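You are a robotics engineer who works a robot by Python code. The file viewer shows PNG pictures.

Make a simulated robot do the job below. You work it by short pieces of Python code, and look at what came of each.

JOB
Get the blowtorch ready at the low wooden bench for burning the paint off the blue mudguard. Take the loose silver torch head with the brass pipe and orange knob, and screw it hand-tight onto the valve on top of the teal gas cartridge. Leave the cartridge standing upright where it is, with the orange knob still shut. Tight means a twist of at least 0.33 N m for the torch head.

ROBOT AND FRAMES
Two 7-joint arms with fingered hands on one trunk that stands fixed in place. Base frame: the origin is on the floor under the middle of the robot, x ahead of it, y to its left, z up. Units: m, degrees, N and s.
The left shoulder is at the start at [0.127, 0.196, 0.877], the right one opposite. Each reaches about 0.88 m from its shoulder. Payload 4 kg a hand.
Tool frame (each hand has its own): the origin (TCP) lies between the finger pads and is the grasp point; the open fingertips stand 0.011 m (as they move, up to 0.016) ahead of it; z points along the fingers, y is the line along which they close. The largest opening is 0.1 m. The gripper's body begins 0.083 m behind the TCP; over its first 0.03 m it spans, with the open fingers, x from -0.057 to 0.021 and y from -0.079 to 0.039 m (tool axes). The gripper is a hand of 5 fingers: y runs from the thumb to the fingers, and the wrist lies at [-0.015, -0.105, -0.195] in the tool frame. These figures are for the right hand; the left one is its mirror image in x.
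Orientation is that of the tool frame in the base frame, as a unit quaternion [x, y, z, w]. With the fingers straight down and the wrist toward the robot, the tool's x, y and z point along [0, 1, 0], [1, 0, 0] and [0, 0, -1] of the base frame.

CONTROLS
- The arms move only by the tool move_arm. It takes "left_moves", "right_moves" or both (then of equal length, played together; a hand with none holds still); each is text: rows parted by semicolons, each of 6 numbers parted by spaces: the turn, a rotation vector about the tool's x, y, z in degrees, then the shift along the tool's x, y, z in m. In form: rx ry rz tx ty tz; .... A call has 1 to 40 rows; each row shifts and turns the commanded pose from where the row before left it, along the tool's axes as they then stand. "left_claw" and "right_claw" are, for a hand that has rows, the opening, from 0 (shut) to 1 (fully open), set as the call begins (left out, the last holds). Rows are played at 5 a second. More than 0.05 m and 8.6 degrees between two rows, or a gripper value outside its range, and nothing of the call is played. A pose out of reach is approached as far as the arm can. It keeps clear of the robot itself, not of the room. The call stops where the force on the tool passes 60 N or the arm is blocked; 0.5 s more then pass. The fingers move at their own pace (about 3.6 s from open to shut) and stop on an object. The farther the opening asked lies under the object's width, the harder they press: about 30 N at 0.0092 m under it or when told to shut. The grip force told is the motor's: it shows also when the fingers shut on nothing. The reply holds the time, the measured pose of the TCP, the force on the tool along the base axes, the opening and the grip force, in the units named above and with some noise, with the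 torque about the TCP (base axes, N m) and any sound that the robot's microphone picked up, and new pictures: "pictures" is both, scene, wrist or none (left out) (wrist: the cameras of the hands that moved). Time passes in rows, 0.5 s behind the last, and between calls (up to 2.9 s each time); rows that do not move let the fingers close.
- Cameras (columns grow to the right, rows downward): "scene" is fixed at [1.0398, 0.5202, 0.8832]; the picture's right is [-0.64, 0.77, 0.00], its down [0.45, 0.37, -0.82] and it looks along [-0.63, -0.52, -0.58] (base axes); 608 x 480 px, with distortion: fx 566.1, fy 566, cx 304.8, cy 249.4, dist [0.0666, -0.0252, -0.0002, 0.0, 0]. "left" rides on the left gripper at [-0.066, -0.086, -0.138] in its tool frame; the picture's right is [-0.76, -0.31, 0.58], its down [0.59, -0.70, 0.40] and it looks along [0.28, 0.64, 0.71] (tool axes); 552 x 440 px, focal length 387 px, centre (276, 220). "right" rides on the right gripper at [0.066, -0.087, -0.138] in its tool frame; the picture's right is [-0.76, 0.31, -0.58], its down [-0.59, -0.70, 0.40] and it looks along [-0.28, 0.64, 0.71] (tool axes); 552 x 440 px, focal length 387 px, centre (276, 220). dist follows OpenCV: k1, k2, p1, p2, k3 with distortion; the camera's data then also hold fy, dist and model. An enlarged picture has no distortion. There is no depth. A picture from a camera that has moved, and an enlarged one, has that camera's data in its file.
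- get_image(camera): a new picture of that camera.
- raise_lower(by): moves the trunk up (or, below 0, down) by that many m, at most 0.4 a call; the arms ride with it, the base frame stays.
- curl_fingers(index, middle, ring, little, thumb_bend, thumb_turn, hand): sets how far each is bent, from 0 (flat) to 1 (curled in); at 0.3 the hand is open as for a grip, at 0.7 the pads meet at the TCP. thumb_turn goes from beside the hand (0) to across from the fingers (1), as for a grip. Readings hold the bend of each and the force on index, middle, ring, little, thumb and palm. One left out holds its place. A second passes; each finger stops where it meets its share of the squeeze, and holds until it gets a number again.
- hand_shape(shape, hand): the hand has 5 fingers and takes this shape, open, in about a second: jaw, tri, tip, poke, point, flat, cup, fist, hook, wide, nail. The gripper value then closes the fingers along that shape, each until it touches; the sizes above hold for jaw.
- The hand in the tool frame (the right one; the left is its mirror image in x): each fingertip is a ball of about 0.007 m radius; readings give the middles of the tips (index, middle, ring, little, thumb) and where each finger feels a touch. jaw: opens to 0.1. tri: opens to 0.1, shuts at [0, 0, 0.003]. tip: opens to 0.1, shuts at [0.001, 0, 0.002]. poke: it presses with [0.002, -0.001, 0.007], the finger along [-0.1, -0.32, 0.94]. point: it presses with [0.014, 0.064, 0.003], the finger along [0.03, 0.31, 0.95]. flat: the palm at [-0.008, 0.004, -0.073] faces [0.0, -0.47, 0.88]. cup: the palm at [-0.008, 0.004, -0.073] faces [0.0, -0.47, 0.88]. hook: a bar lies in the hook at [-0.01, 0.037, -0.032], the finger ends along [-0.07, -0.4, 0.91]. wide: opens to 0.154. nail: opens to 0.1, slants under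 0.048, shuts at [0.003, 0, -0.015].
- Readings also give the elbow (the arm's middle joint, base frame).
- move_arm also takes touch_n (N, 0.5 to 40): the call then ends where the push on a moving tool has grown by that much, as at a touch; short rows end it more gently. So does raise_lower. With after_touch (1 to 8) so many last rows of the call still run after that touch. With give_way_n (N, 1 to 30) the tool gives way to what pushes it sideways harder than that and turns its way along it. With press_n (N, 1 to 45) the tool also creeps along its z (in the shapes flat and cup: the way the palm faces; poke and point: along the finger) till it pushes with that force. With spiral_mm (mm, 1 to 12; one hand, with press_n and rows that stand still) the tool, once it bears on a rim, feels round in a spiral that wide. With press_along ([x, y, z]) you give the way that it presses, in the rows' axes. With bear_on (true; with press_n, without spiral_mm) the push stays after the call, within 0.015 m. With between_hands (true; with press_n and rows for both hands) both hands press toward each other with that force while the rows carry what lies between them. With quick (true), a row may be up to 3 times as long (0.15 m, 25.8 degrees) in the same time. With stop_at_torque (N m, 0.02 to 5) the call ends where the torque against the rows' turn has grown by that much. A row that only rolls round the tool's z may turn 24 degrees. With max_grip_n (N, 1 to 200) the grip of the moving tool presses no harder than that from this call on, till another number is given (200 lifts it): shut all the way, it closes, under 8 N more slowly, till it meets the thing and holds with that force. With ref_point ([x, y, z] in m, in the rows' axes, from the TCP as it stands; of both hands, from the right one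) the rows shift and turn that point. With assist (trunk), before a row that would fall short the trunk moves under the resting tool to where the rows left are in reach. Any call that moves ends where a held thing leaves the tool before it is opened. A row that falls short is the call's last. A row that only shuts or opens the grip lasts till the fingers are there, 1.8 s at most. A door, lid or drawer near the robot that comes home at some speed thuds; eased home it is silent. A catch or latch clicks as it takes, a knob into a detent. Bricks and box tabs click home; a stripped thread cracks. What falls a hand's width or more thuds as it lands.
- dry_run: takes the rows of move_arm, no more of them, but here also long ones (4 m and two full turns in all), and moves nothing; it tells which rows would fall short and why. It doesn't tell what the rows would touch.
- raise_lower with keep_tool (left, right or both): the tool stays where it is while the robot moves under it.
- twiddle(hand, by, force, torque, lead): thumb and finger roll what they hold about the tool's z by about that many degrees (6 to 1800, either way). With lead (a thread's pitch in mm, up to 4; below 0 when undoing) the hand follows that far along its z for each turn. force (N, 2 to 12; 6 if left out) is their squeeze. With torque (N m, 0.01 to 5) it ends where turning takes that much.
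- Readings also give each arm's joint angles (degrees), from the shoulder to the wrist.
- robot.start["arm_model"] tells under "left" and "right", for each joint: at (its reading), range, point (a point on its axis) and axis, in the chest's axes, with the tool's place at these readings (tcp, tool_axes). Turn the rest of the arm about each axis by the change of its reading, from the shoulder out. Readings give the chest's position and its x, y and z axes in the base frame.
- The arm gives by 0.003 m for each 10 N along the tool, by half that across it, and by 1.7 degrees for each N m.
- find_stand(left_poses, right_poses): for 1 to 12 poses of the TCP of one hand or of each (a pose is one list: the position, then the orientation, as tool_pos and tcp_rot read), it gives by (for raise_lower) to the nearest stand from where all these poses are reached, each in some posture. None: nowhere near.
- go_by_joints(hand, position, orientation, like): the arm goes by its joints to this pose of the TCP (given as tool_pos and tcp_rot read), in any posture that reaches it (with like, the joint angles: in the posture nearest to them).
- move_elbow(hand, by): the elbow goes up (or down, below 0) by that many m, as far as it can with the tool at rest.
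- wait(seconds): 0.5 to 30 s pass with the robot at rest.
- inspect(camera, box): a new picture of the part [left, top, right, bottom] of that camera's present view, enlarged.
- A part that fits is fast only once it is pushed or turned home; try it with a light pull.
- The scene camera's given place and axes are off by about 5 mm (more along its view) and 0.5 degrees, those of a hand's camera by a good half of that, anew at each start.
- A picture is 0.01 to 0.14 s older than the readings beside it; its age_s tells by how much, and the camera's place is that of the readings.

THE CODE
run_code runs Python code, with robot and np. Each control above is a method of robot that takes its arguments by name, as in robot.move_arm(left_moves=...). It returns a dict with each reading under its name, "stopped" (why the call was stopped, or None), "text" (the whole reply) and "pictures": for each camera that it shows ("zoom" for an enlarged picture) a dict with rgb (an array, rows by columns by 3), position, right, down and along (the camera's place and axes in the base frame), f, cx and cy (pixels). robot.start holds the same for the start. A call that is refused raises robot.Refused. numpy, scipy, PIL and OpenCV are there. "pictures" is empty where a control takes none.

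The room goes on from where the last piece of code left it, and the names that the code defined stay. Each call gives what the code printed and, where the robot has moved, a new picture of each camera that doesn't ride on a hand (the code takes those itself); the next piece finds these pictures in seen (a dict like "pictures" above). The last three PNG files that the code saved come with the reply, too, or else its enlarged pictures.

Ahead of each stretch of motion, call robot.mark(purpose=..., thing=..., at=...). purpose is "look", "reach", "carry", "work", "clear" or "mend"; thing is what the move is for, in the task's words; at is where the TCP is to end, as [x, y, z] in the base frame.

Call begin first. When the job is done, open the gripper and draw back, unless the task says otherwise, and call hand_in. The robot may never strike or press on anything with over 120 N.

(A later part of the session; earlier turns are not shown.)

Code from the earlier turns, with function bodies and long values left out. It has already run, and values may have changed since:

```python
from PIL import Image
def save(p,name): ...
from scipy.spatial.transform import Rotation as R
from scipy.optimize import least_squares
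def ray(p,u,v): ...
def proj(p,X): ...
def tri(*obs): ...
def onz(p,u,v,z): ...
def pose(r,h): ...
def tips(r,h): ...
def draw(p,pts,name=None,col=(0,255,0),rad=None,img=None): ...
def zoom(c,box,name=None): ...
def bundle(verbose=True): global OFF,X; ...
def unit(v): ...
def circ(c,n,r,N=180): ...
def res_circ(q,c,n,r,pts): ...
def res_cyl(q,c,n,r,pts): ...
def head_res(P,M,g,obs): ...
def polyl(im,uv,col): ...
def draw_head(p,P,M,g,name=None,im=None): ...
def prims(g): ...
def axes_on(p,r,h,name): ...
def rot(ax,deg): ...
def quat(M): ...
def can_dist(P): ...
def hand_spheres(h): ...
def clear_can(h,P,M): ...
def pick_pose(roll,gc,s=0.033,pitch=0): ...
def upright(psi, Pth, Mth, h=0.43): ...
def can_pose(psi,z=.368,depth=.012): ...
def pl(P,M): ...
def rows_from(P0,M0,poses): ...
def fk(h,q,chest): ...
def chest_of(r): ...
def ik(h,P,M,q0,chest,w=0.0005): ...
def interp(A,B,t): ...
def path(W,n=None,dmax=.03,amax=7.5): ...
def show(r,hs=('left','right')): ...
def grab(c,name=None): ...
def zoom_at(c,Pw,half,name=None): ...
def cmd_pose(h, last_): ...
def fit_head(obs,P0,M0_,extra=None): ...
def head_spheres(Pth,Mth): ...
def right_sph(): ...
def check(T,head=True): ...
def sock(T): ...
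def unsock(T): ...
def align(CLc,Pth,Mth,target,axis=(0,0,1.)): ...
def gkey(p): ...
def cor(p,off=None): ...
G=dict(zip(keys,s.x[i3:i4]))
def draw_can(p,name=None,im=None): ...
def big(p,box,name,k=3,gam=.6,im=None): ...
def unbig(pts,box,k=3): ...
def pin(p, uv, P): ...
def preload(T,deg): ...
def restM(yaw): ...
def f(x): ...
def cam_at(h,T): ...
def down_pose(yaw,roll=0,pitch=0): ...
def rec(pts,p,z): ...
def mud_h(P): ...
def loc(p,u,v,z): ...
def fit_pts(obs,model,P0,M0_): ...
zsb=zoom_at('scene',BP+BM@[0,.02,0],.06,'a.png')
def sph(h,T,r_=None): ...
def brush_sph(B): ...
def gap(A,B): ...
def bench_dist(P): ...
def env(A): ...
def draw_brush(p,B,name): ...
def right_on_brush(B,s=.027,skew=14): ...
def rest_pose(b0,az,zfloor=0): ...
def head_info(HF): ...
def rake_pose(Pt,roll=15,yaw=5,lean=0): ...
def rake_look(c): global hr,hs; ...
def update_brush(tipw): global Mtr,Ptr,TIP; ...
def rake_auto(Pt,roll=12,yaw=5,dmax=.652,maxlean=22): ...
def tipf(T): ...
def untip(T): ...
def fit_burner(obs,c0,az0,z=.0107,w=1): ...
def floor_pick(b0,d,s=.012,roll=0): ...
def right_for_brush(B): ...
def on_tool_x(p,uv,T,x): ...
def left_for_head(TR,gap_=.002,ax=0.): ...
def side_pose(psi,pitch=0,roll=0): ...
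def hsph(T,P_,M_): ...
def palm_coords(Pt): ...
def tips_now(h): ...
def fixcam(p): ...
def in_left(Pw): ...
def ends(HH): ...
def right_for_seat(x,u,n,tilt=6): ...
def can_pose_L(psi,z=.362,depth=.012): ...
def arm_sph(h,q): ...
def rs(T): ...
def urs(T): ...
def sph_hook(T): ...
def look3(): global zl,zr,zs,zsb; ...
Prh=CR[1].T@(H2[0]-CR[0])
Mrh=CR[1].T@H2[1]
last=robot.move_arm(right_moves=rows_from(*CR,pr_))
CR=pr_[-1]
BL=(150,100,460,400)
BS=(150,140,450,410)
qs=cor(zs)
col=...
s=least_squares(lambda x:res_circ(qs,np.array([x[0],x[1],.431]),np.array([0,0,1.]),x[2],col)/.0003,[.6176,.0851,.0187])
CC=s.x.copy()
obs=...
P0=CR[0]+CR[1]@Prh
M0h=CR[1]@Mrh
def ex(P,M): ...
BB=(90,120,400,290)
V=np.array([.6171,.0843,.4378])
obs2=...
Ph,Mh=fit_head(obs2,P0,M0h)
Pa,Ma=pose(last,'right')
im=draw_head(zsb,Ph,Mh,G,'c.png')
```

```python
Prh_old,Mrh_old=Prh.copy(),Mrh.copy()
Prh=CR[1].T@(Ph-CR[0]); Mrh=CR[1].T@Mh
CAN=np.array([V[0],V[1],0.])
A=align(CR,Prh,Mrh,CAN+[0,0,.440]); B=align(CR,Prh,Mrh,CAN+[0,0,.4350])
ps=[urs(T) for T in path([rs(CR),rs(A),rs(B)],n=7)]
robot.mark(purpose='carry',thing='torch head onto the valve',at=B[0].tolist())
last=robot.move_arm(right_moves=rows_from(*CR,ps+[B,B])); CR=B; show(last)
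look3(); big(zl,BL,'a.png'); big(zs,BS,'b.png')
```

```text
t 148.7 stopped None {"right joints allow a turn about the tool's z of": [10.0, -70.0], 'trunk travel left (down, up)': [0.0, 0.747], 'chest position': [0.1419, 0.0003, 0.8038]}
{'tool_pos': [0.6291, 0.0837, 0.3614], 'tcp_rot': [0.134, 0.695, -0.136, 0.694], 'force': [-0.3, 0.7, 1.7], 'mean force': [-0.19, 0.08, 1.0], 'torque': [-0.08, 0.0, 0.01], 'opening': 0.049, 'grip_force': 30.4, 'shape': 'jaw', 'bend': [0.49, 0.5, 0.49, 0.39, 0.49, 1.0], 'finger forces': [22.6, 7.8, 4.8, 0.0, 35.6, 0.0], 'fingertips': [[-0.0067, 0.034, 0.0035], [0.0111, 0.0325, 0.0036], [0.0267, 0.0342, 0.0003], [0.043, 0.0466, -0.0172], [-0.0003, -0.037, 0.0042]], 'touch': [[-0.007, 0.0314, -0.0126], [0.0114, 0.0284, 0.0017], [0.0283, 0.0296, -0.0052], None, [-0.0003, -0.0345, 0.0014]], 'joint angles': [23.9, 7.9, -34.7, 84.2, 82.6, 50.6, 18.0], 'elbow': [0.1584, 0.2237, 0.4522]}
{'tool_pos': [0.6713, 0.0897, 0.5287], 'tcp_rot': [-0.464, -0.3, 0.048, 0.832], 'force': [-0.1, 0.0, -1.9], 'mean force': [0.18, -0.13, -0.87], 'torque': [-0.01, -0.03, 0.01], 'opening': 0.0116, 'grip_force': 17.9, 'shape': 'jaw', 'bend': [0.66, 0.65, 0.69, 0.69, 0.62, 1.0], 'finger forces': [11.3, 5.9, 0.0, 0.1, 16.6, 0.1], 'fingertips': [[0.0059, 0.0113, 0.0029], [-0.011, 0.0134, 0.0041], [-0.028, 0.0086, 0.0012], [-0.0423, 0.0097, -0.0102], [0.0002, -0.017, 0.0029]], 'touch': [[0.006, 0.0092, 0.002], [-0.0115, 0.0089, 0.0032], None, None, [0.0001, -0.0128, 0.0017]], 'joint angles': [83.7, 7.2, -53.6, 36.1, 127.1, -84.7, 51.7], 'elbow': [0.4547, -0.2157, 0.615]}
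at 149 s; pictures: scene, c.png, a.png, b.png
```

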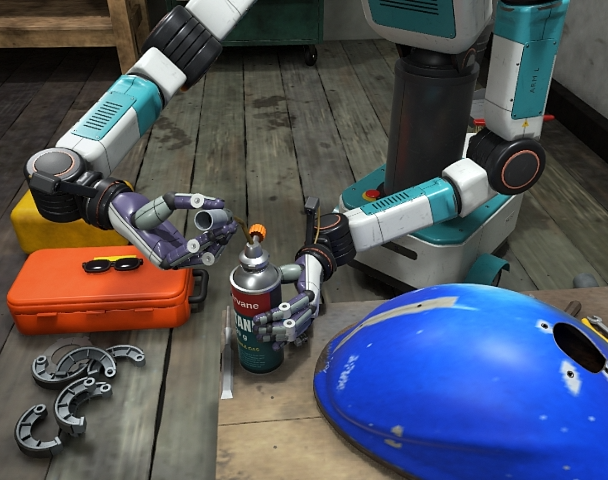

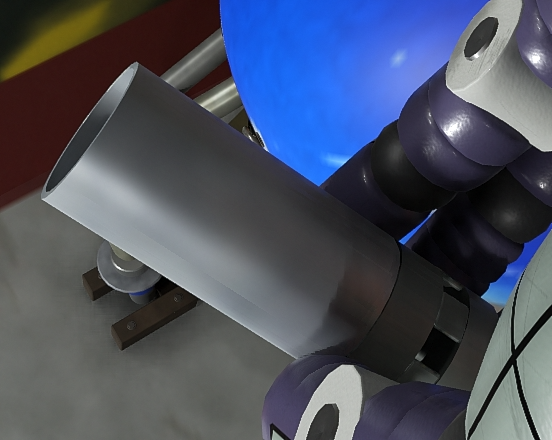

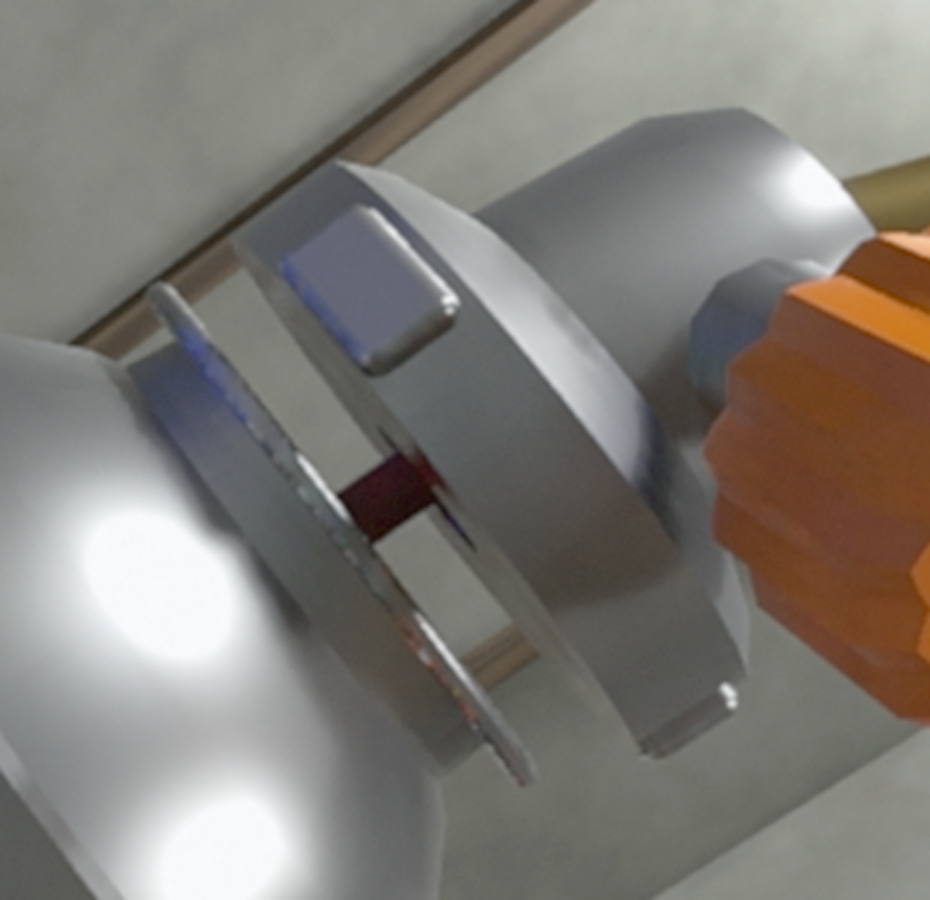

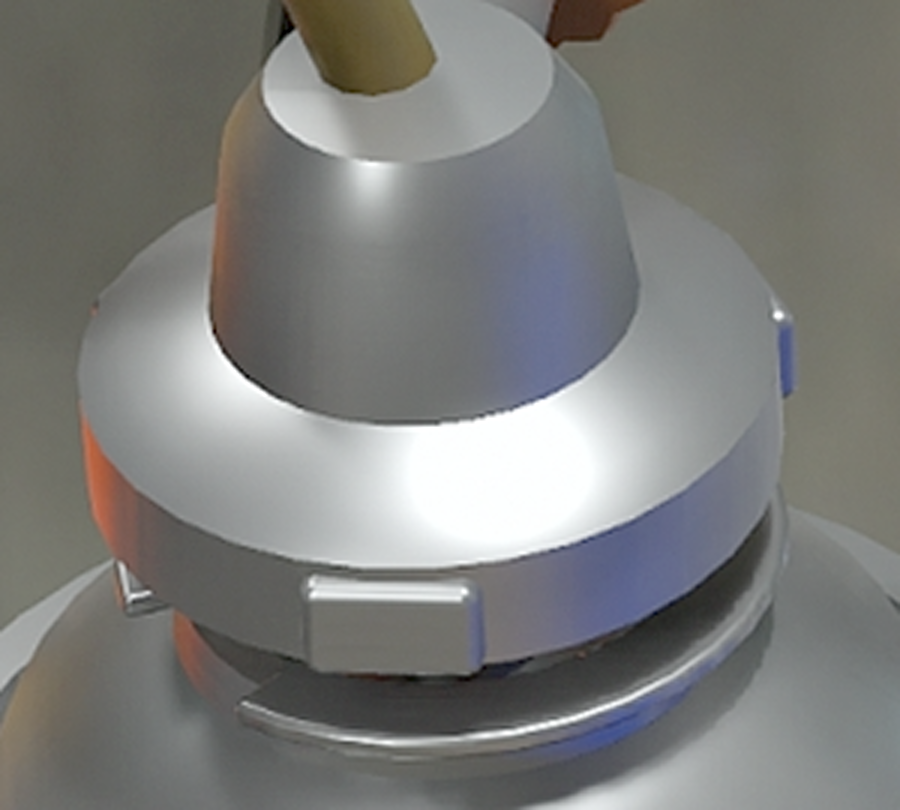

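```python
print(pin(zl,unbig([(430,463)],BL)[0],V))
qs=cor(zs)
col=unbig([(116,562),(126,601),(243,705),(320,731),(420,743),(520,735),(600,714),(700,665),(760,605),(787,550)],BS)
s=least_squares(lambda x:res_circ(qs,np.array([x[0],x[1],.4313]),np.array([0,0,1.]),.0188,col)/.0003,[.6176,.0851]); print(s.x,s.fun.round(1))
obs=[(zl,'hole',unbig([(378,428),(475,550)],BL)),
(zl,'f0',unbig([(233,243),(280,315),(350,412),(500,603),(560,673),(637,750)],BL)),
(zl,'f1',unbig([(340,160),(600,435),(680,540),(748,672)],BL)),
(zs,'f1',unbig([(78,370),(130,488),(230,543),(390,570),(580,541),(730,450),(780,358),(710,225),(150,243)],BS)),
(zs,'f0',unbig([(97,520),(180,610),(280,655),(530,660),(680,595),(775,490)],BS))]
P0=CR[0]+CR[1]@Prh; M0h=CR[1]@Mrh
def ex(P,M): return R.from_matrix(M@M0h.T).as_rotvec()/.005
Ph,Mh=fit_head(obs,P0,M0h,ex); print(P0,Ph,Mh[:,2],Ph-V)
im=draw_head(zl,Ph,Mh,G); im=draw_can(zl,im=im); big(zl,BL,'a.png',im=im)
im=draw_head(zs,Ph,Mh,G); im=draw_can(zs,im=im); big(zs,BS,'b.png',im=im)
im=draw_head(zsb,Ph,Mh,G,'c.png')
print({k:v for k,v in zl.items() if k!='rgb'}); print({k:v for k,v in zs.items() if k!='rgb'})
```

```text
[ 0.0002 -0.0013  0.0014]
[0.6174 0.0841] [ 0.3  0.1 -0.2  0.   0.2  0.1 -0.1 -0.  -0.1  0.5]
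cost 3.8 30 sd [0.0002 0.0002 0.0001] [0.262  0.3818 0.2865]
[0.6171 0.0843 0.435 ] [0.6176 0.0834 0.4369] [0.0079 0.003  1.    ] [ 0.0005 -0.0009 -0.0009]
{'position': array([0.4684, 0.0557, 0.4267]), 'right': array([ 0.4201, -0.4979,  0.7587]), 'down': array([ 0.1066, -0.8032, -0.5861]), 'along': array([ 0.9012,  0.327 , -0.2843]), 'f': 777.1, 'cx': -2.0, 'cy': 315.3, 'age_s': 0.026, 'cam': 'left'}
{'position': array([1.0398, 0.5202, 0.8832]), 'right': array([-0.6388,  0.7694,  0.    ]), 'down': array([ 0.4456,  0.37  , -0.8152]), 'along': array([-0.6272, -0.5207, -0.5792]), 'f': 4454.3, 'cx': 695.3, 'cy': 207.7, 'age_s': 0.023, 'cam': 'scene'}
at 149 s; pictures: a.png, b.png, c.png
```

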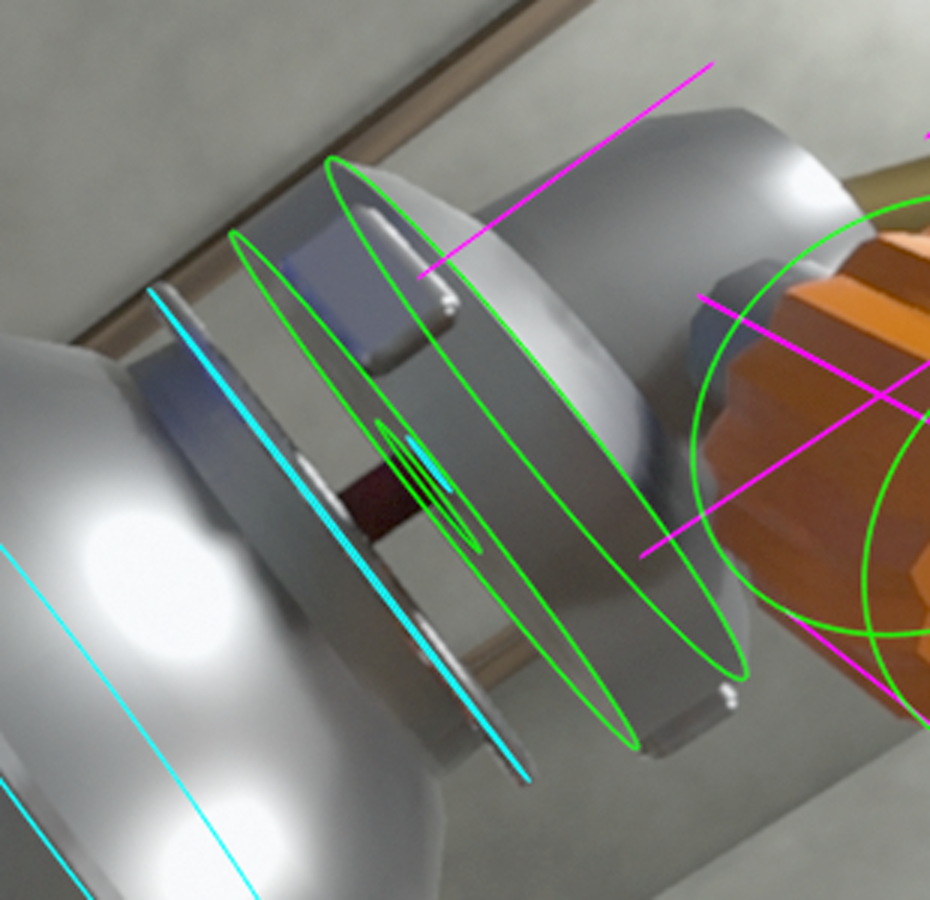

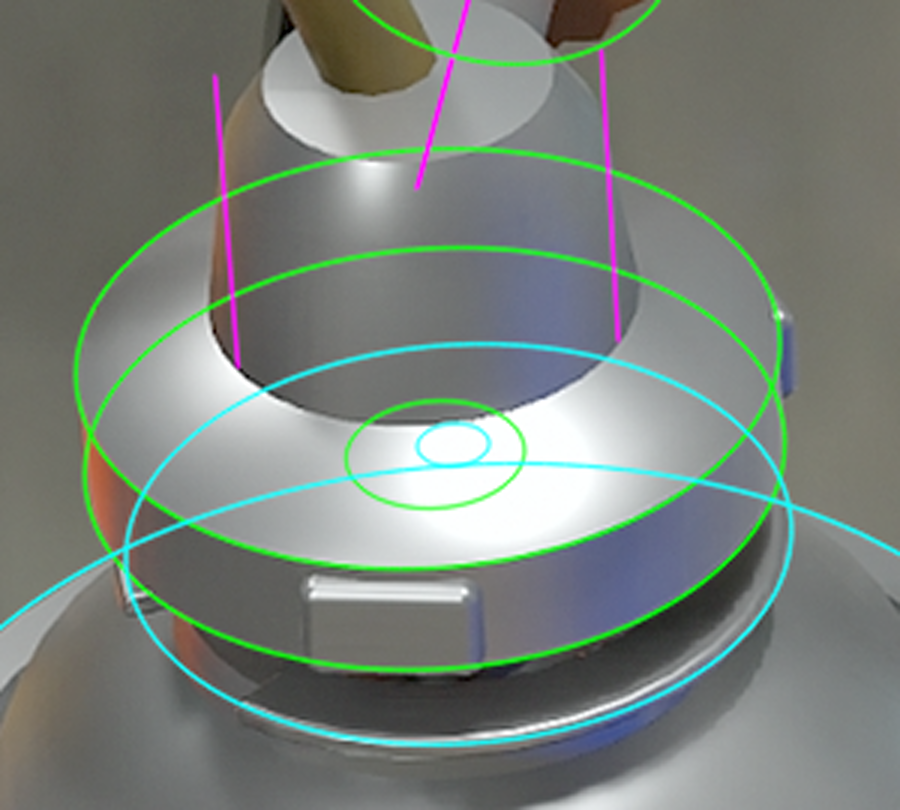

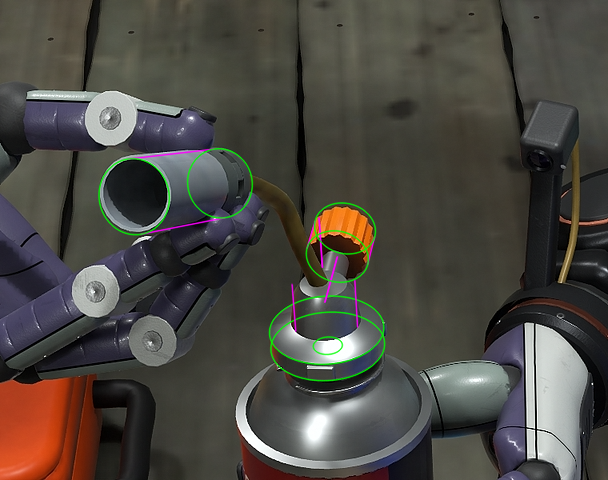

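```python
B=(CR[0]+np.array([-.0003,.0006,-.0035]),CR[1])
ps=path([CR,B],n=4)
last=robot.move_arm(right_moves=rows_from(*CR,ps+[B,B,B])); CR=B; show(last)
BOXL=None
def look4():
    global zl,zs,zr,zsb
    zl=fixcam(zoom('left',BXL)); zs=zoom_at('scene',X['valve']+[0,0,.012],.05); zr=fixcam(zoom('right',[150,200,330,344],'c.png')); zsb=zoom_at('scene',X['valve']+[.01,0,.05],.1)
    big(zl,BL,'a.png'); big(zs,BS,'b.png')
k=zl['f']/387; x0=276-(zl['cx']+.5)/k+.5; y0=220-(zl['cy']+.5)/k+.5; BXL=[x0,y0,x0+552/k,y0+440/k]; print(BXL)
look4()
```

```text
t 150.9 stopped None {"right joints allow a turn about the tool's z of": [10.0, -70.0], 'trunk travel left (down, up)': [0.0, 0.747], 'chest position': [0.1421, -0.0003, 0.8037]}
{'tool_pos': [0.6291, 0.0836, 0.3614], 'tcp_rot': [0.134, 0.695, -0.135, 0.694], 'force': [-0.5, -0.9, 1.2], 'mean force': [-0.08, -0.01, 0.1], 'torque': [-0.09, 0.01, -0.02], 'opening': 0.0487, 'grip_force': 30.1, 'shape': 'jaw', 'bend': [0.49, 0.5, 0.49, 0.46, 0.49, 1.0], 'finger forces': [22.2, 7.5, 4.2, 1.6, 35.9, 0.0], 'fingertips': [[-0.006, 0.0338, 0.0033], [0.0111, 0.0325, 0.0036], [0.0267, 0.0342, 0.0003], [0.0424, 0.0384, -0.0139], [-0.0003, -0.037, 0.0042]], 'touch': [[-0.007, 0.0306, -0.0137], [0.0102, 0.0269, 0.0013], [0.0288, 0.0297, -0.0052], [0.0443, 0.0275, -0.0276], [-0.0008, -0.0338, -0.0001]], 'joint angles': [23.9, 7.8, -34.6, 84.2, 82.6, 50.7, 17.9], 'elbow': [0.1584, 0.2237, 0.4522]}
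{'tool_pos': [0.6732, 0.0899, 0.526], 'tcp_rot': [-0.463, -0.301, 0.047, 0.832], 'force': [-0.1, 0.2, 0.7], 'mean force': [-0.03, 0.27, 0.34], 'torque': [0.03, 0.01, 0.0], 'opening': 0.0117, 'grip_force': 18.0, 'shape': 'jaw', 'bend': [0.66, 0.65, 0.69, 0.69, 0.62, 1.0], 'finger forces': [10.4, 6.0, 0.0, 0.0, 16.8, 0.0], 'fingertips': [[0.0059, 0.0113, 0.0029], [-0.011, 0.0134, 0.0041], [-0.028, 0.0086, 0.0012], [-0.0423, 0.0097, -0.0102], [0.0006, -0.0182, 0.0032]], 'touch': [[0.0062, 0.0078, 0.0022], [-0.0099, 0.0082, 0.0029], None, None, [-0.0001, -0.013, 0.0014]], 'joint angles': [84.2, 5.9, -53.6, 33.2, 126.9, -85.5, 50.2], 'elbow': [0.4549, -0.2074, 0.6209]}
[277.24700810706474, 63.22989319263931, 552.1459915068846, 282.3522712649594]
at 151 s; pictures: scene, c.png, a.png, b.png
```

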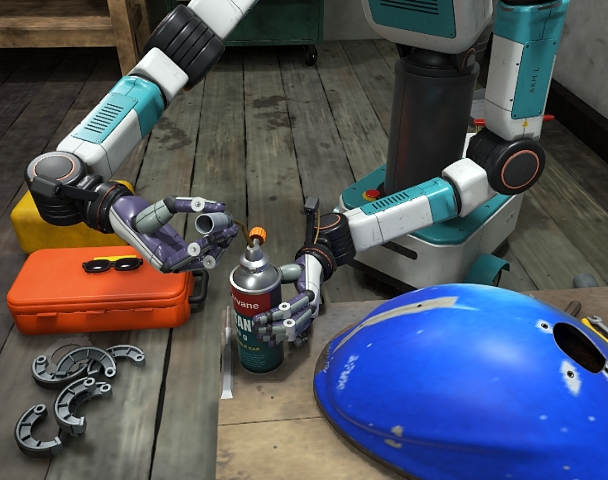

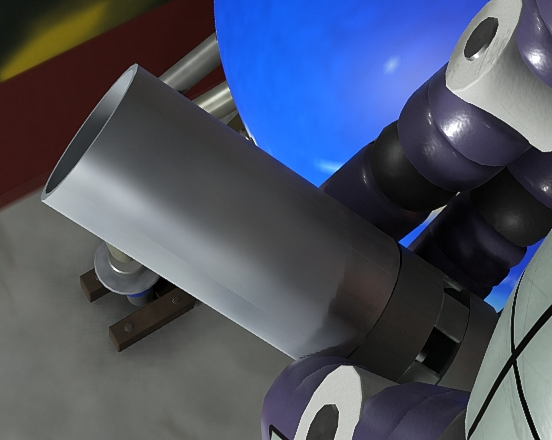

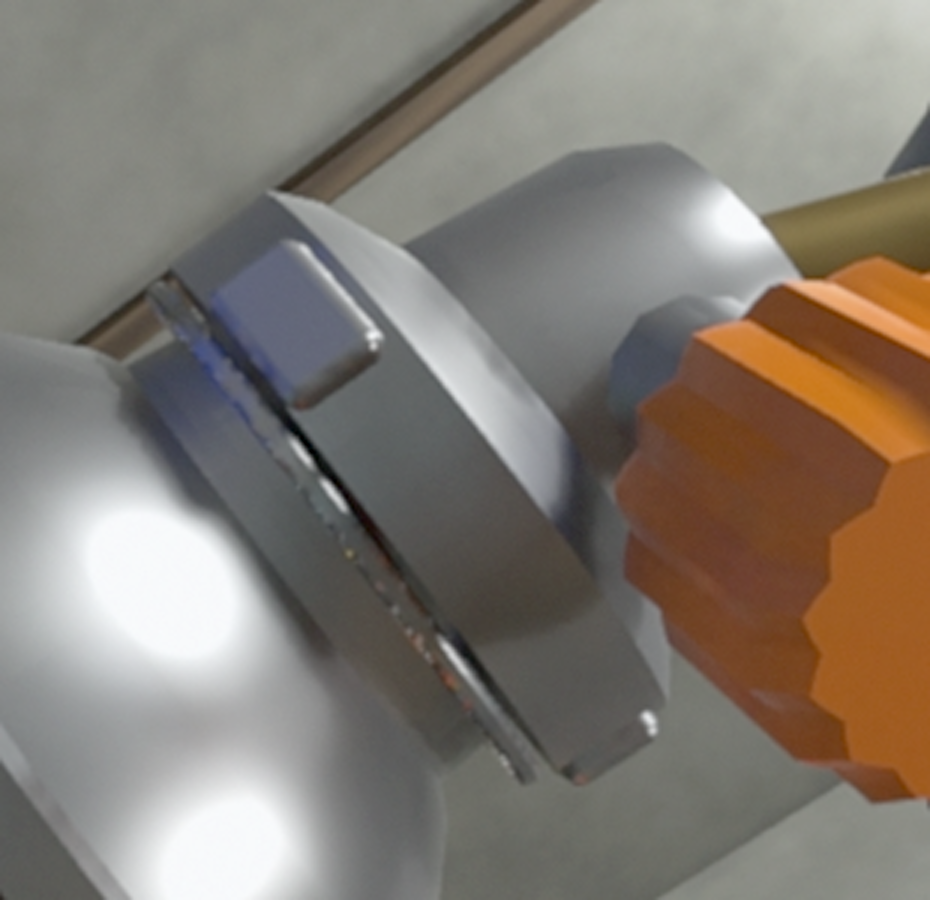

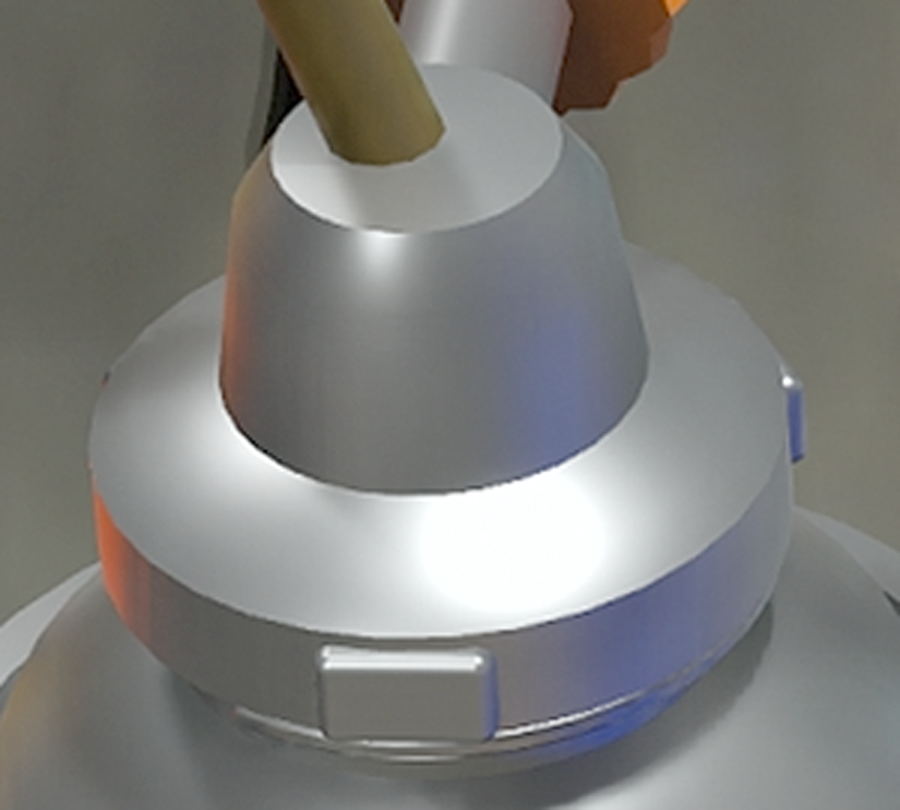

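```python
AX=np.array([.6171,.0845,0.])
def about(T,deg,dz=0.,c=None):
    c=AX if c is None else c; Q=rot([0,0,1],deg); return (c+Q@(T[0]-c)+[0,0,dz],Q@T[1])
def psi_of(T): return np.degrees(np.arctan2(T[1][1,2],T[1][0,2]))
CR_seat=CR
ang=np.cumsum([2,4,5,5,5,5,5,4,3,2]); ps=[about(CR,-a,-.0004*a/40) for a in ang]
print(robot.dry_run(right_moves=rows_from(*CR,ps))['text'][:400])
robot.mark(purpose='work',thing='torch head: screw it onto the valve',at=ps[-1][0].tolist())
last=robot.move_arm(right_moves=rows_from(*CR,ps+[ps[-1]]*2)); CR=ps[-1]; show(last); print(psi_of(CR))
look4()
```

```text
every row is in reach
right fingertips at the last pose, as now bent (base frame): [[0.675, 0.059, 0.52], [0.661, 0.065, 0.512], [0.644, 0.065, 0.506], [0.632, 0.058, 0.494], [0.654, 0.052, 0.541]]
t 153.3 stopped None {"right joints allow a turn about the tool's z of": [100.0, -130.0], 'trunk travel left (down, up)': [0.0, 0.747], 'chest position': [0.1426, -0.0002, 0.8023]}
{'tool_pos': [0.6278, 0.0816, 0.361], 'tcp_rot': [0.135, 0.694, -0.136, 0.694], 'force': [-0.1, -0.9, 1.9], 'mean force': [-0.14, -1.04, 1.31], 'torque': [0.01, -0.11, -0.07], 'opening': 0.0481, 'grip_force': 30.6, 'shape': 'jaw', 'bend': [0.49, 0.5, 0.49, 0.46, 0.49, 1.0], 'finger forces': [21.6, 7.6, 4.7, 1.8, 36.6, 0.1], 'fingertips': [[-0.006, 0.0338, 0.0033], [0.0111, 0.0325, 0.0036], [0.0267, 0.0342, 0.0003], [0.0424, 0.0384, -0.0139], [-0.0003, -0.037, 0.0042]], 'touch': [[-0.0072, 0.0309, -0.0129], [0.0109, 0.0269, 0.0017], [0.0274, 0.0296, -0.0053], [0.0439, 0.0277, -0.0267], [0.0006, -0.0338, -0.0002]], 'joint angles': [23.8, 7.8, -34.6, 84.5, 82.6, 50.6, 17.7], 'elbow': [0.1586, 0.225, 0.4472]}
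{'tool_pos': [0.6631, 0.054, 0.5258], 'tcp_rot': [-0.539, -0.127, -0.239, 0.798], 'force': [-1.2, 1.4, -4.7], 'mean force': [-0.34, 1.17, -4.88], 'torque': [-0.01, 0.04, 0.0], 'opening': 0.0121, 'grip_force': 18.1, 'shape': 'jaw', 'bend': [0.66, 0.65, 0.69, 0.69, 0.64, 1.0], 'finger forces': [12.2, 7.0, 0.0, 0.0, 15.4, 0.0], 'fingertips': [[0.0059, 0.0113, 0.0029], [-0.0113, 0.0133, 0.0027], [-0.028, 0.0086, 0.0012], [-0.0423, 0.0097, -0.0102], [0.0006, -0.0163, 0.0023]], 'touch': [[0.0055, 0.0093, 0.0011], [-0.0116, 0.0092, 0.003], None, None, [0.0002, -0.0128, 0.0027]], 'joint angles': [63.4, 33.4, -56.2, 91.9, 116.7, -24.6, 79.9], 'elbow': [0.3438, -0.3648, 0.5577]}
86.39842288541075
at 153 s; pictures: scene, c.png, a.png, b.png
```

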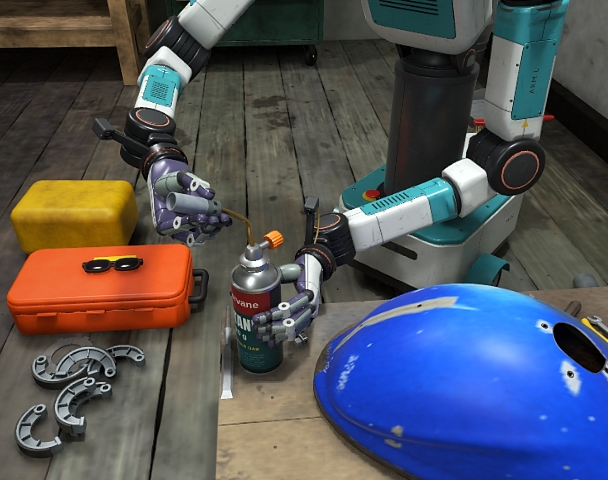

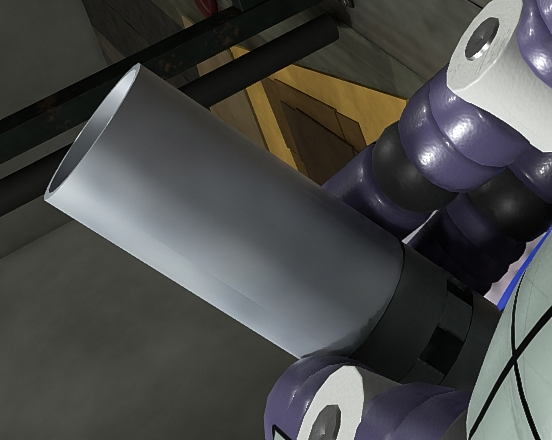

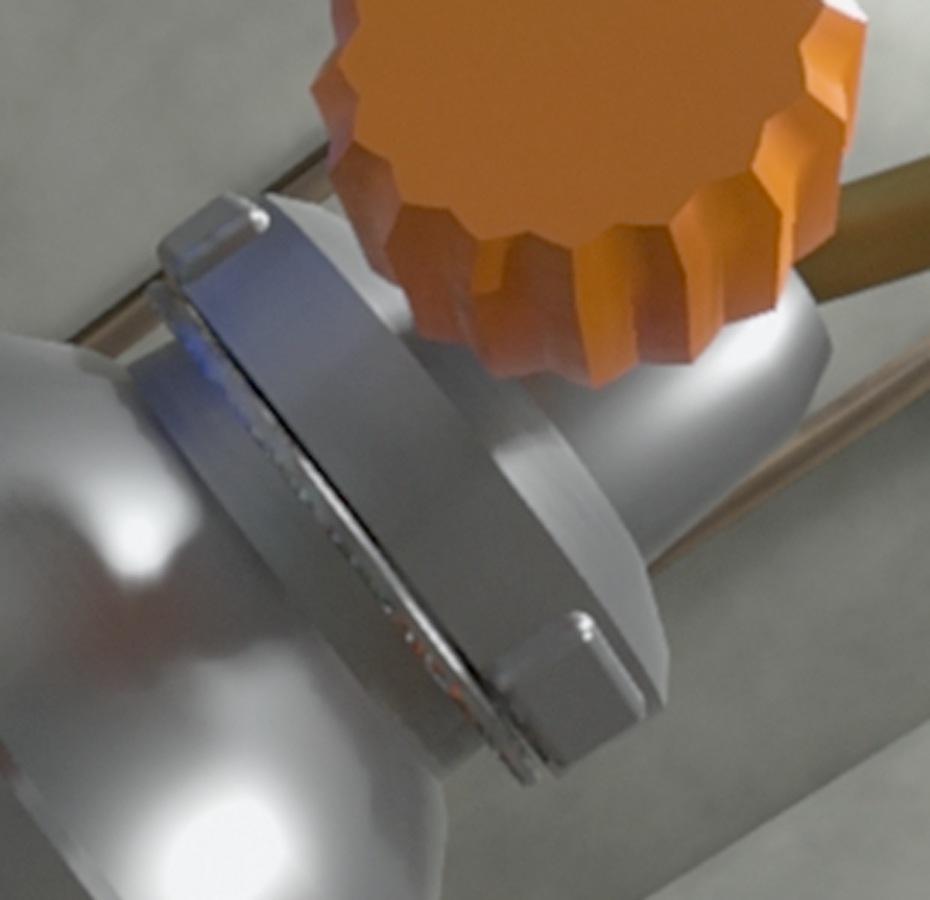

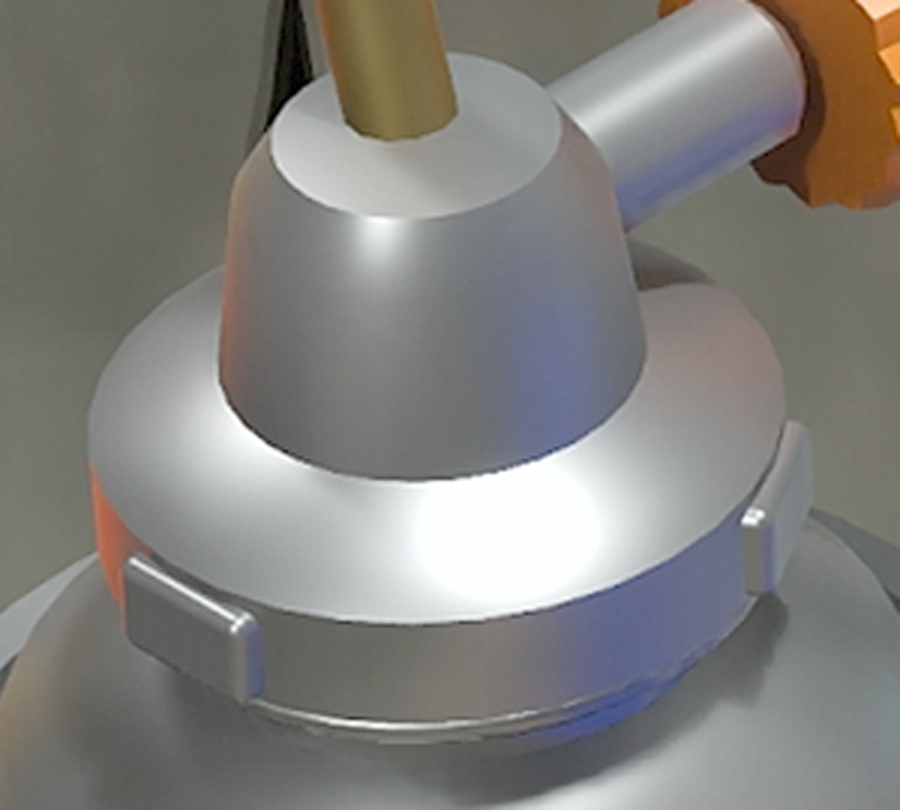

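```python
zl_prev=zl
ang=np.cumsum([2,4,5,5,5,5,5,5,5,4,3,2]); 
rp=CR[1].T@(np.r_[AX[:2],CR[0][2]]-CR[0])
ps=[about(CR,-a,-.0010*min(1,a/15)-.0003*a/50) for a in ang]
toref=lambda T:(T[0]+T[1]@rp,T[1])
rows=rows_from(*toref(CR),[toref(T) for T in ps+[ps[-1]]*2])
print(robot.dry_run(right_moves=rows_from(*CR,ps))['text'][:400]); print(rp)
robot.mark(purpose='work',thing='torch head: screw it onto the valve',at=ps[-1][0].tolist())
last=robot.move_arm(right_moves=rows,ref_point=rp.tolist(),stop_at_torque=.25); show(last)
CR=ps[-1] if not last['stopped'] else cmd_pose('right',last); print(psi_of(CR))
look4()
```

```text
every row is in reach
right fingertips at the last pose, as now bent (base frame): [[0.635, 0.024, 0.519], [0.629, 0.038, 0.51], [0.62, 0.051, 0.505], [0.606, 0.056, 0.493], [0.617, 0.035, 0.539]]
[-0.0465 -0.0148  0.0249]
t 156.8 stopped None {"right joints allow a turn about the tool's z of": [170.0, -40.0], 'trunk travel left (down, up)': [0.0, 0.747], 'chest position': [0.1414, -0.0007, 0.8032]}
{'tool_pos': [0.627, 0.0821, 0.361], 'tcp_rot': [0.139, 0.693, -0.137, 0.694], 'force': [-4.0, -1.9, 2.0], 'mean force': [-4.21, -0.74, 2.92], 'torque': [0.01, -0.15, -0.28], 'opening': 0.0494, 'grip_force': 29.7, 'shape': 'jaw', 'bend': [0.48, 0.5, 0.49, 0.47, 0.5, 1.0], 'finger forces': [21.8, 8.4, 4.4, 1.0, 37.3, 0.0], 'fingertips': [[-0.0062, 0.0336, 0.004], [0.0112, 0.0323, 0.0035], [0.0265, 0.0333, 0.0012], [0.0424, 0.0384, -0.0139], [-0.0003, -0.037, 0.0042]], 'touch': [[-0.0086, 0.0309, -0.0136], [0.0102, 0.0288, 0.0034], [0.0278, 0.0308, -0.0048], [0.0439, 0.0287, -0.0268], [0.0001, -0.0338, -0.0007]], 'joint angles': [23.7, 8.3, -34.8, 84.6, 82.3, 50.4, 18.3], 'elbow': [0.1567, 0.2255, 0.4519]}
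{'tool_pos': [0.6247, 0.0309, 0.5247], 'tcp_rot': [-0.543, 0.113, -0.554, 0.621], 'force': [3.7, 1.1, 3.4], 'mean force': [3.11, 1.33, 1.25], 'torque': [0.03, -0.08, 0.1], 'opening': 0.0117, 'grip_force': 17.7, 'shape': 'jaw', 'bend': [0.65, 0.66, 0.69, 0.69, 0.62, 1.0], 'finger forces': [12.2, 5.4, 0.0, 0.1, 16.7, 0.0], 'fingertips': [[0.0065, 0.0127, 0.0021], [-0.0104, 0.0126, 0.0041], [-0.028, 0.0086, 0.0012], [-0.0423, 0.0097, -0.0102], [0.0006, -0.0163, 0.0023]], 'touch': [[0.0057, 0.0092, 0.002], [-0.0096, 0.0071, 0.0021], None, None, [0.0, -0.0133, 0.0027]], 'joint angles': [81.1, 31.8, -100.3, 116.5, 145.1, 71.6, 69.6], 'elbow': [0.4007, -0.3478, 0.6028]}
36.398422885410746
at 157 s; pictures: scene, c.png, a.png, b.png
```

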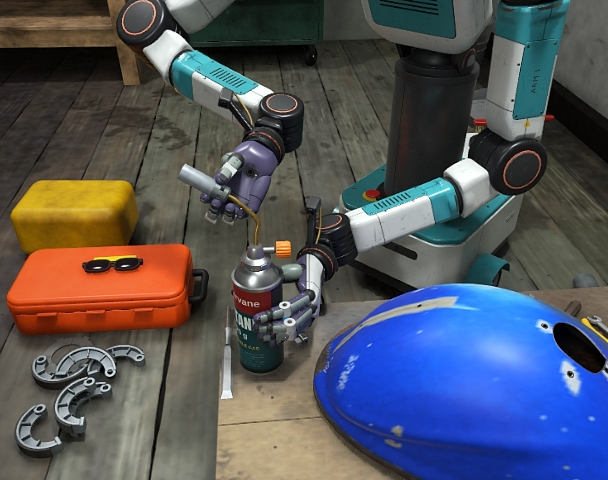

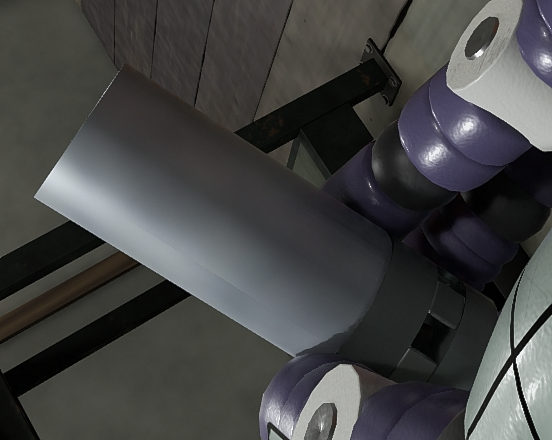

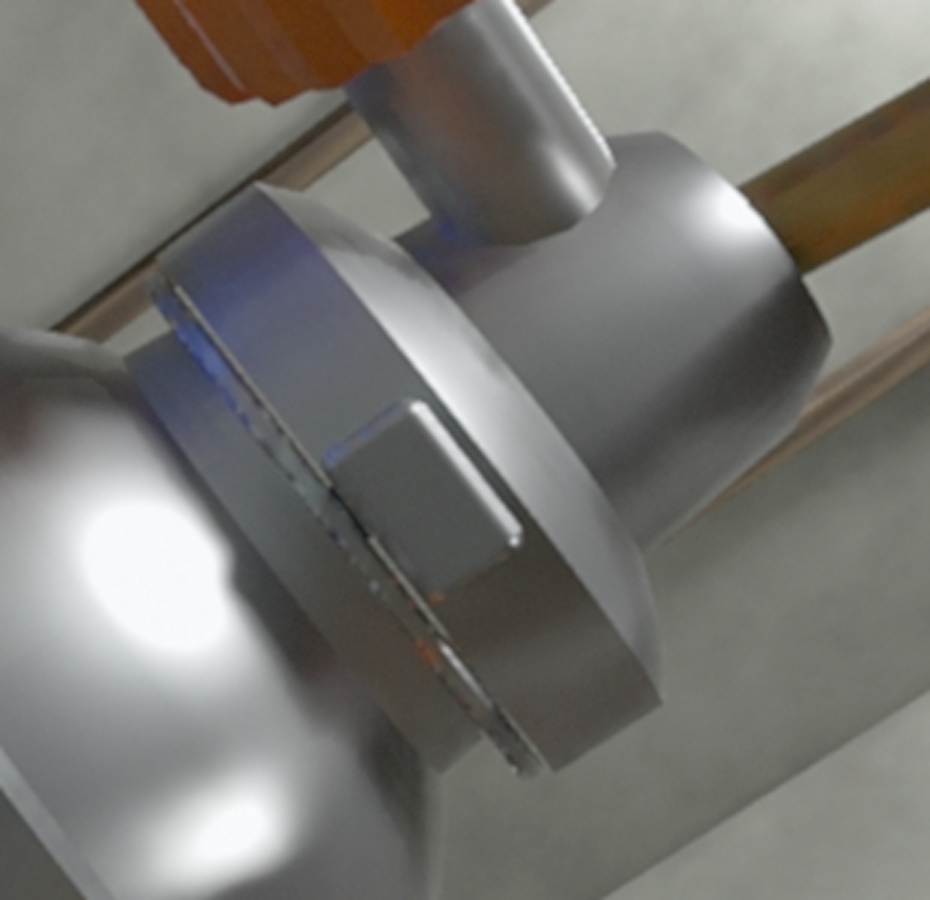

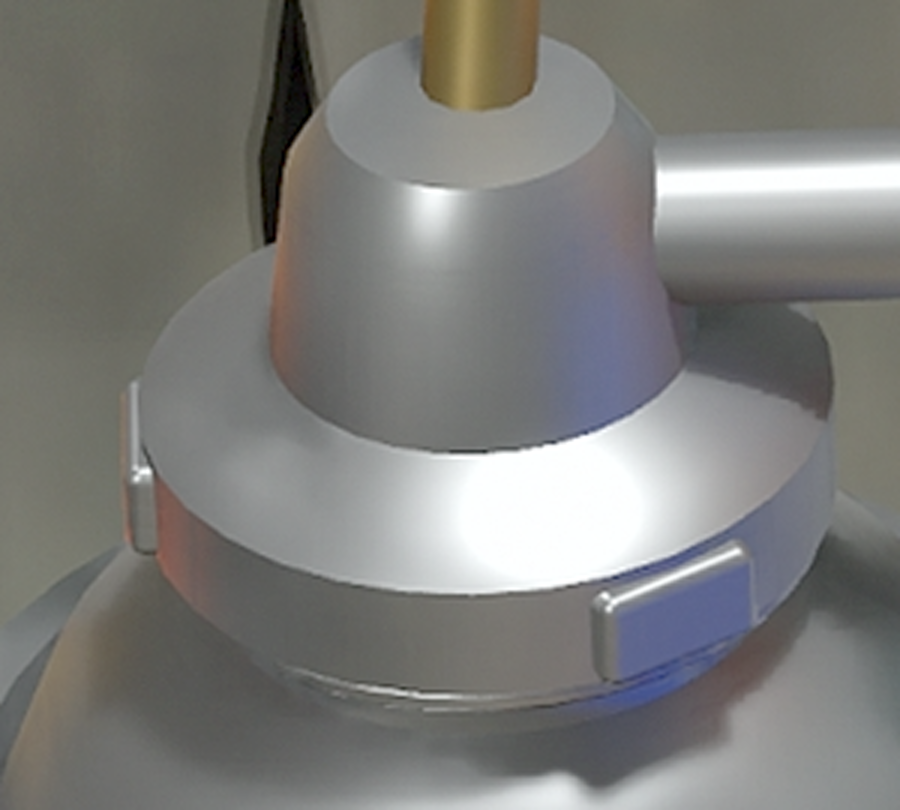

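```python
rr=robot.get_image(camera='scene'); print(list(rr.keys()))
def twist(n=4,c=None):
    global last
    c=AXn if c is None else c; out=[]
    for i in range(n):
        last=robot.wait(seconds=.5); o=[]
        for h in('right','left'):
            P=np.array(last[h+'_tool_pos']); F=np.array(last.get(h+'_mean force',last[h+'_force'])); T=np.array(last[h+'_torque'])
            o+=[np.cross(P-c,F)[2]+T[2],*F,*T]
        out.append(o)
    out=np.array(out); print(out.round(2)); print('mean',out.mean(0).round(3)); return out
AXn=np.array([.614,.085,0])
if 'right_torque' in rr: print(rr['text'])
else: tw=twist(3)
for d in (6,10,15): print(d,robot.dry_run(right_moves=rows_from(*CR,[about(CR,-a) for a in np.linspace(0,d,6)[1:]]))['text'][:300])
```

```text
['stopped', 'text', 'taken', 'pictures']
[[ 0.3   3.26  1.02  1.88  0.04 -0.02  0.11 -0.3  -5.06 -1.56  2.06 -0.02 -0.2  -0.26]
 [ 0.29  3.56  0.77  1.07  0.   -0.09  0.08 -0.32 -4.54 -0.99  1.22  0.05 -0.15 -0.29]
 [ 0.33  3.3   1.03  0.66  0.03 -0.06  0.13 -0.3  -4.58 -0.95  1.53  0.06 -0.14 -0.27]]
mean [ 0.306  3.373  0.94   1.203  0.023 -0.057  0.107 -0.304 -4.727 -1.167  1.603  0.03  -0.163 -0.273]
6 every row is in reach
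right fingertips at the last pose, as now bent (base frame): [[0.629, 0.023, 0.518], [0.626, 0.037, 0.511], [0.616, 0.051, 0.505], [0.603, 0.057, 0.493], [0.612, 0.035, 0.539]]
10 every row is in reach
right fingertips at the last pose, as now bent (base frame): [[0.625, 0.022, 0.518], [0.622, 0.036, 0.511], [0.614, 0.051, 0.505], [0.602, 0.058, 0.493], [0.608, 0.036, 0.539]]
15 every row is in reach
right fingertips at the last pose, as now bent (base frame): [[0.619, 0.021, 0.518], [0.618, 0.036, 0.511], [0.611, 0.052, 0.505], [0.599, 0.06, 0.493], [0.604, 0.037, 0.539]]
at 158 s; pictures: scene
```

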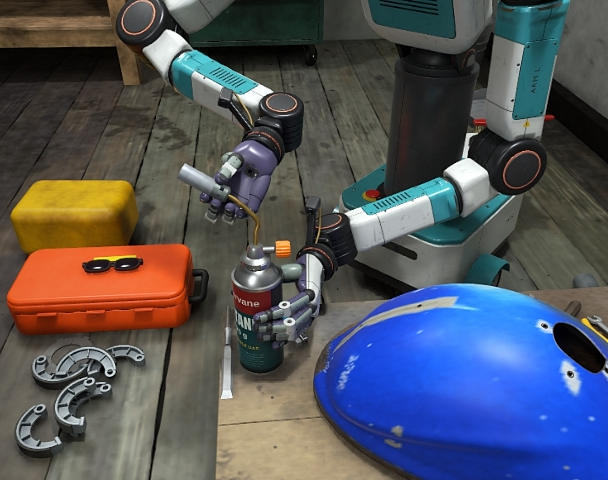

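```python
zcan0=zoom_at('scene',np.array([.617,.085,.39]),.19); zl0=zl; zs0=zs
ang=np.cumsum([.5,.75,.75,.75,.75,.75,.75,.75,.75,.5])
rp=CR[1].T@(np.r_[AX[:2],CR[0][2]]-CR[0])
ps=[about(CR,-a,0) for a in ang]
rows=rows_from(*toref(CR),[toref(T) for T in ps])
robot.mark(purpose='work',thing='torch head: tighten it hand-tight',at=ps[-1][0].tolist())
last=robot.move_arm(right_moves=rows,ref_point=rp.tolist(),stop_at_torque=.18); show(last)
CR=ps[-1] if not last['stopped'] else cmd_pose('right',last); print(psi_of(CR))
tw=twist(2)
look4(); zcan1=zoom_at('scene',np.array([.617,.085,.39]),.19)
Image.fromarray(np.hstack([zcan0['rgb'],zcan1['rgb']]).astype(np.uint8)).save('b.png')
```

```text
t 160.9 stopped None {"right joints allow a turn about the tool's z of": [180.0, -30.0], 'trunk travel left (down, up)': [0.0, 0.747], 'chest position': [0.1418, -0.0006, 0.803]}
{'tool_pos': [0.627, 0.0814, 0.3603], 'tcp_rot': [0.14, 0.693, -0.137, 0.693], 'force': [-5.4, -1.0, 2.8], 'torque': [0.12, -0.15, -0.32], 'opening': 0.049, 'grip_force': 29.7, 'shape': 'jaw', 'bend': [0.49, 0.5, 0.48, 0.36, 0.49, 1.0], 'finger forces': [22.9, 8.5, 4.8, 0.1, 37.2, 0.0], 'fingertips': [[-0.0058, 0.0338, 0.0043], [0.0112, 0.0323, 0.0035], [0.0265, 0.0333, 0.0012], [0.0433, 0.0488, -0.0176], [-0.0003, -0.037, 0.0042]], 'touch': [[-0.0074, 0.031, -0.014], [0.0107, 0.0274, 0.0032], [0.0277, 0.0309, -0.0065], None, [0.0, -0.0325, 0.0]], 'joint angles': [23.6, 8.3, -34.8, 84.8, 82.3, 50.3, 17.9], 'elbow': [0.1567, 0.2255, 0.4519]}
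{'tool_pos': [0.6173, 0.0288, 0.5251], 'tcp_rot': [0.535, -0.146, 0.591, -0.586], 'force': [4.2, 1.5, 1.2], 'torque': [0.02, -0.09, 0.12], 'opening': 0.0119, 'grip_force': 17.8, 'shape': 'jaw', 'bend': [0.65, 0.66, 0.69, 0.69, 0.62, 1.0], 'finger forces': [13.0, 5.4, 0.1, 0.0, 16.3, 0.1], 'fingertips': [[0.0065, 0.0127, 0.0021], [-0.0104, 0.0126, 0.0041], [-0.028, 0.0086, 0.0012], [-0.0423, 0.0097, -0.0102], [0.0006, -0.0163, 0.0023]], 'touch': [[0.0065, 0.0095, 0.0022], [-0.0101, 0.0086, 0.0031], None, None, [0.0, -0.0119, 0.0024]], 'joint angles': [78.9, 27.9, -99.3, 116.2, 145.2, 81.4, 68.0], 'elbow': [0.4034, -0.3334, 0.5885]}
29.39842288541075
[[ 0.35  4.    0.85  1.89  0.04 -0.06  0.13 -0.27 -4.96 -0.95  3.39  0.11 -0.12 -0.25]
 [ 0.36  4.    1.05  1.21  0.01 -0.07  0.13 -0.32 -5.29 -1.43  3.58  0.16 -0.16 -0.29]]
mean [ 0.354  4.     0.95   1.55   0.025 -0.065  0.13  -0.296 -5.125 -1.19   3.485  0.135 -0.14  -0.27 ]
at 162 s; pictures: scene, c.png, a.png, b.png
```

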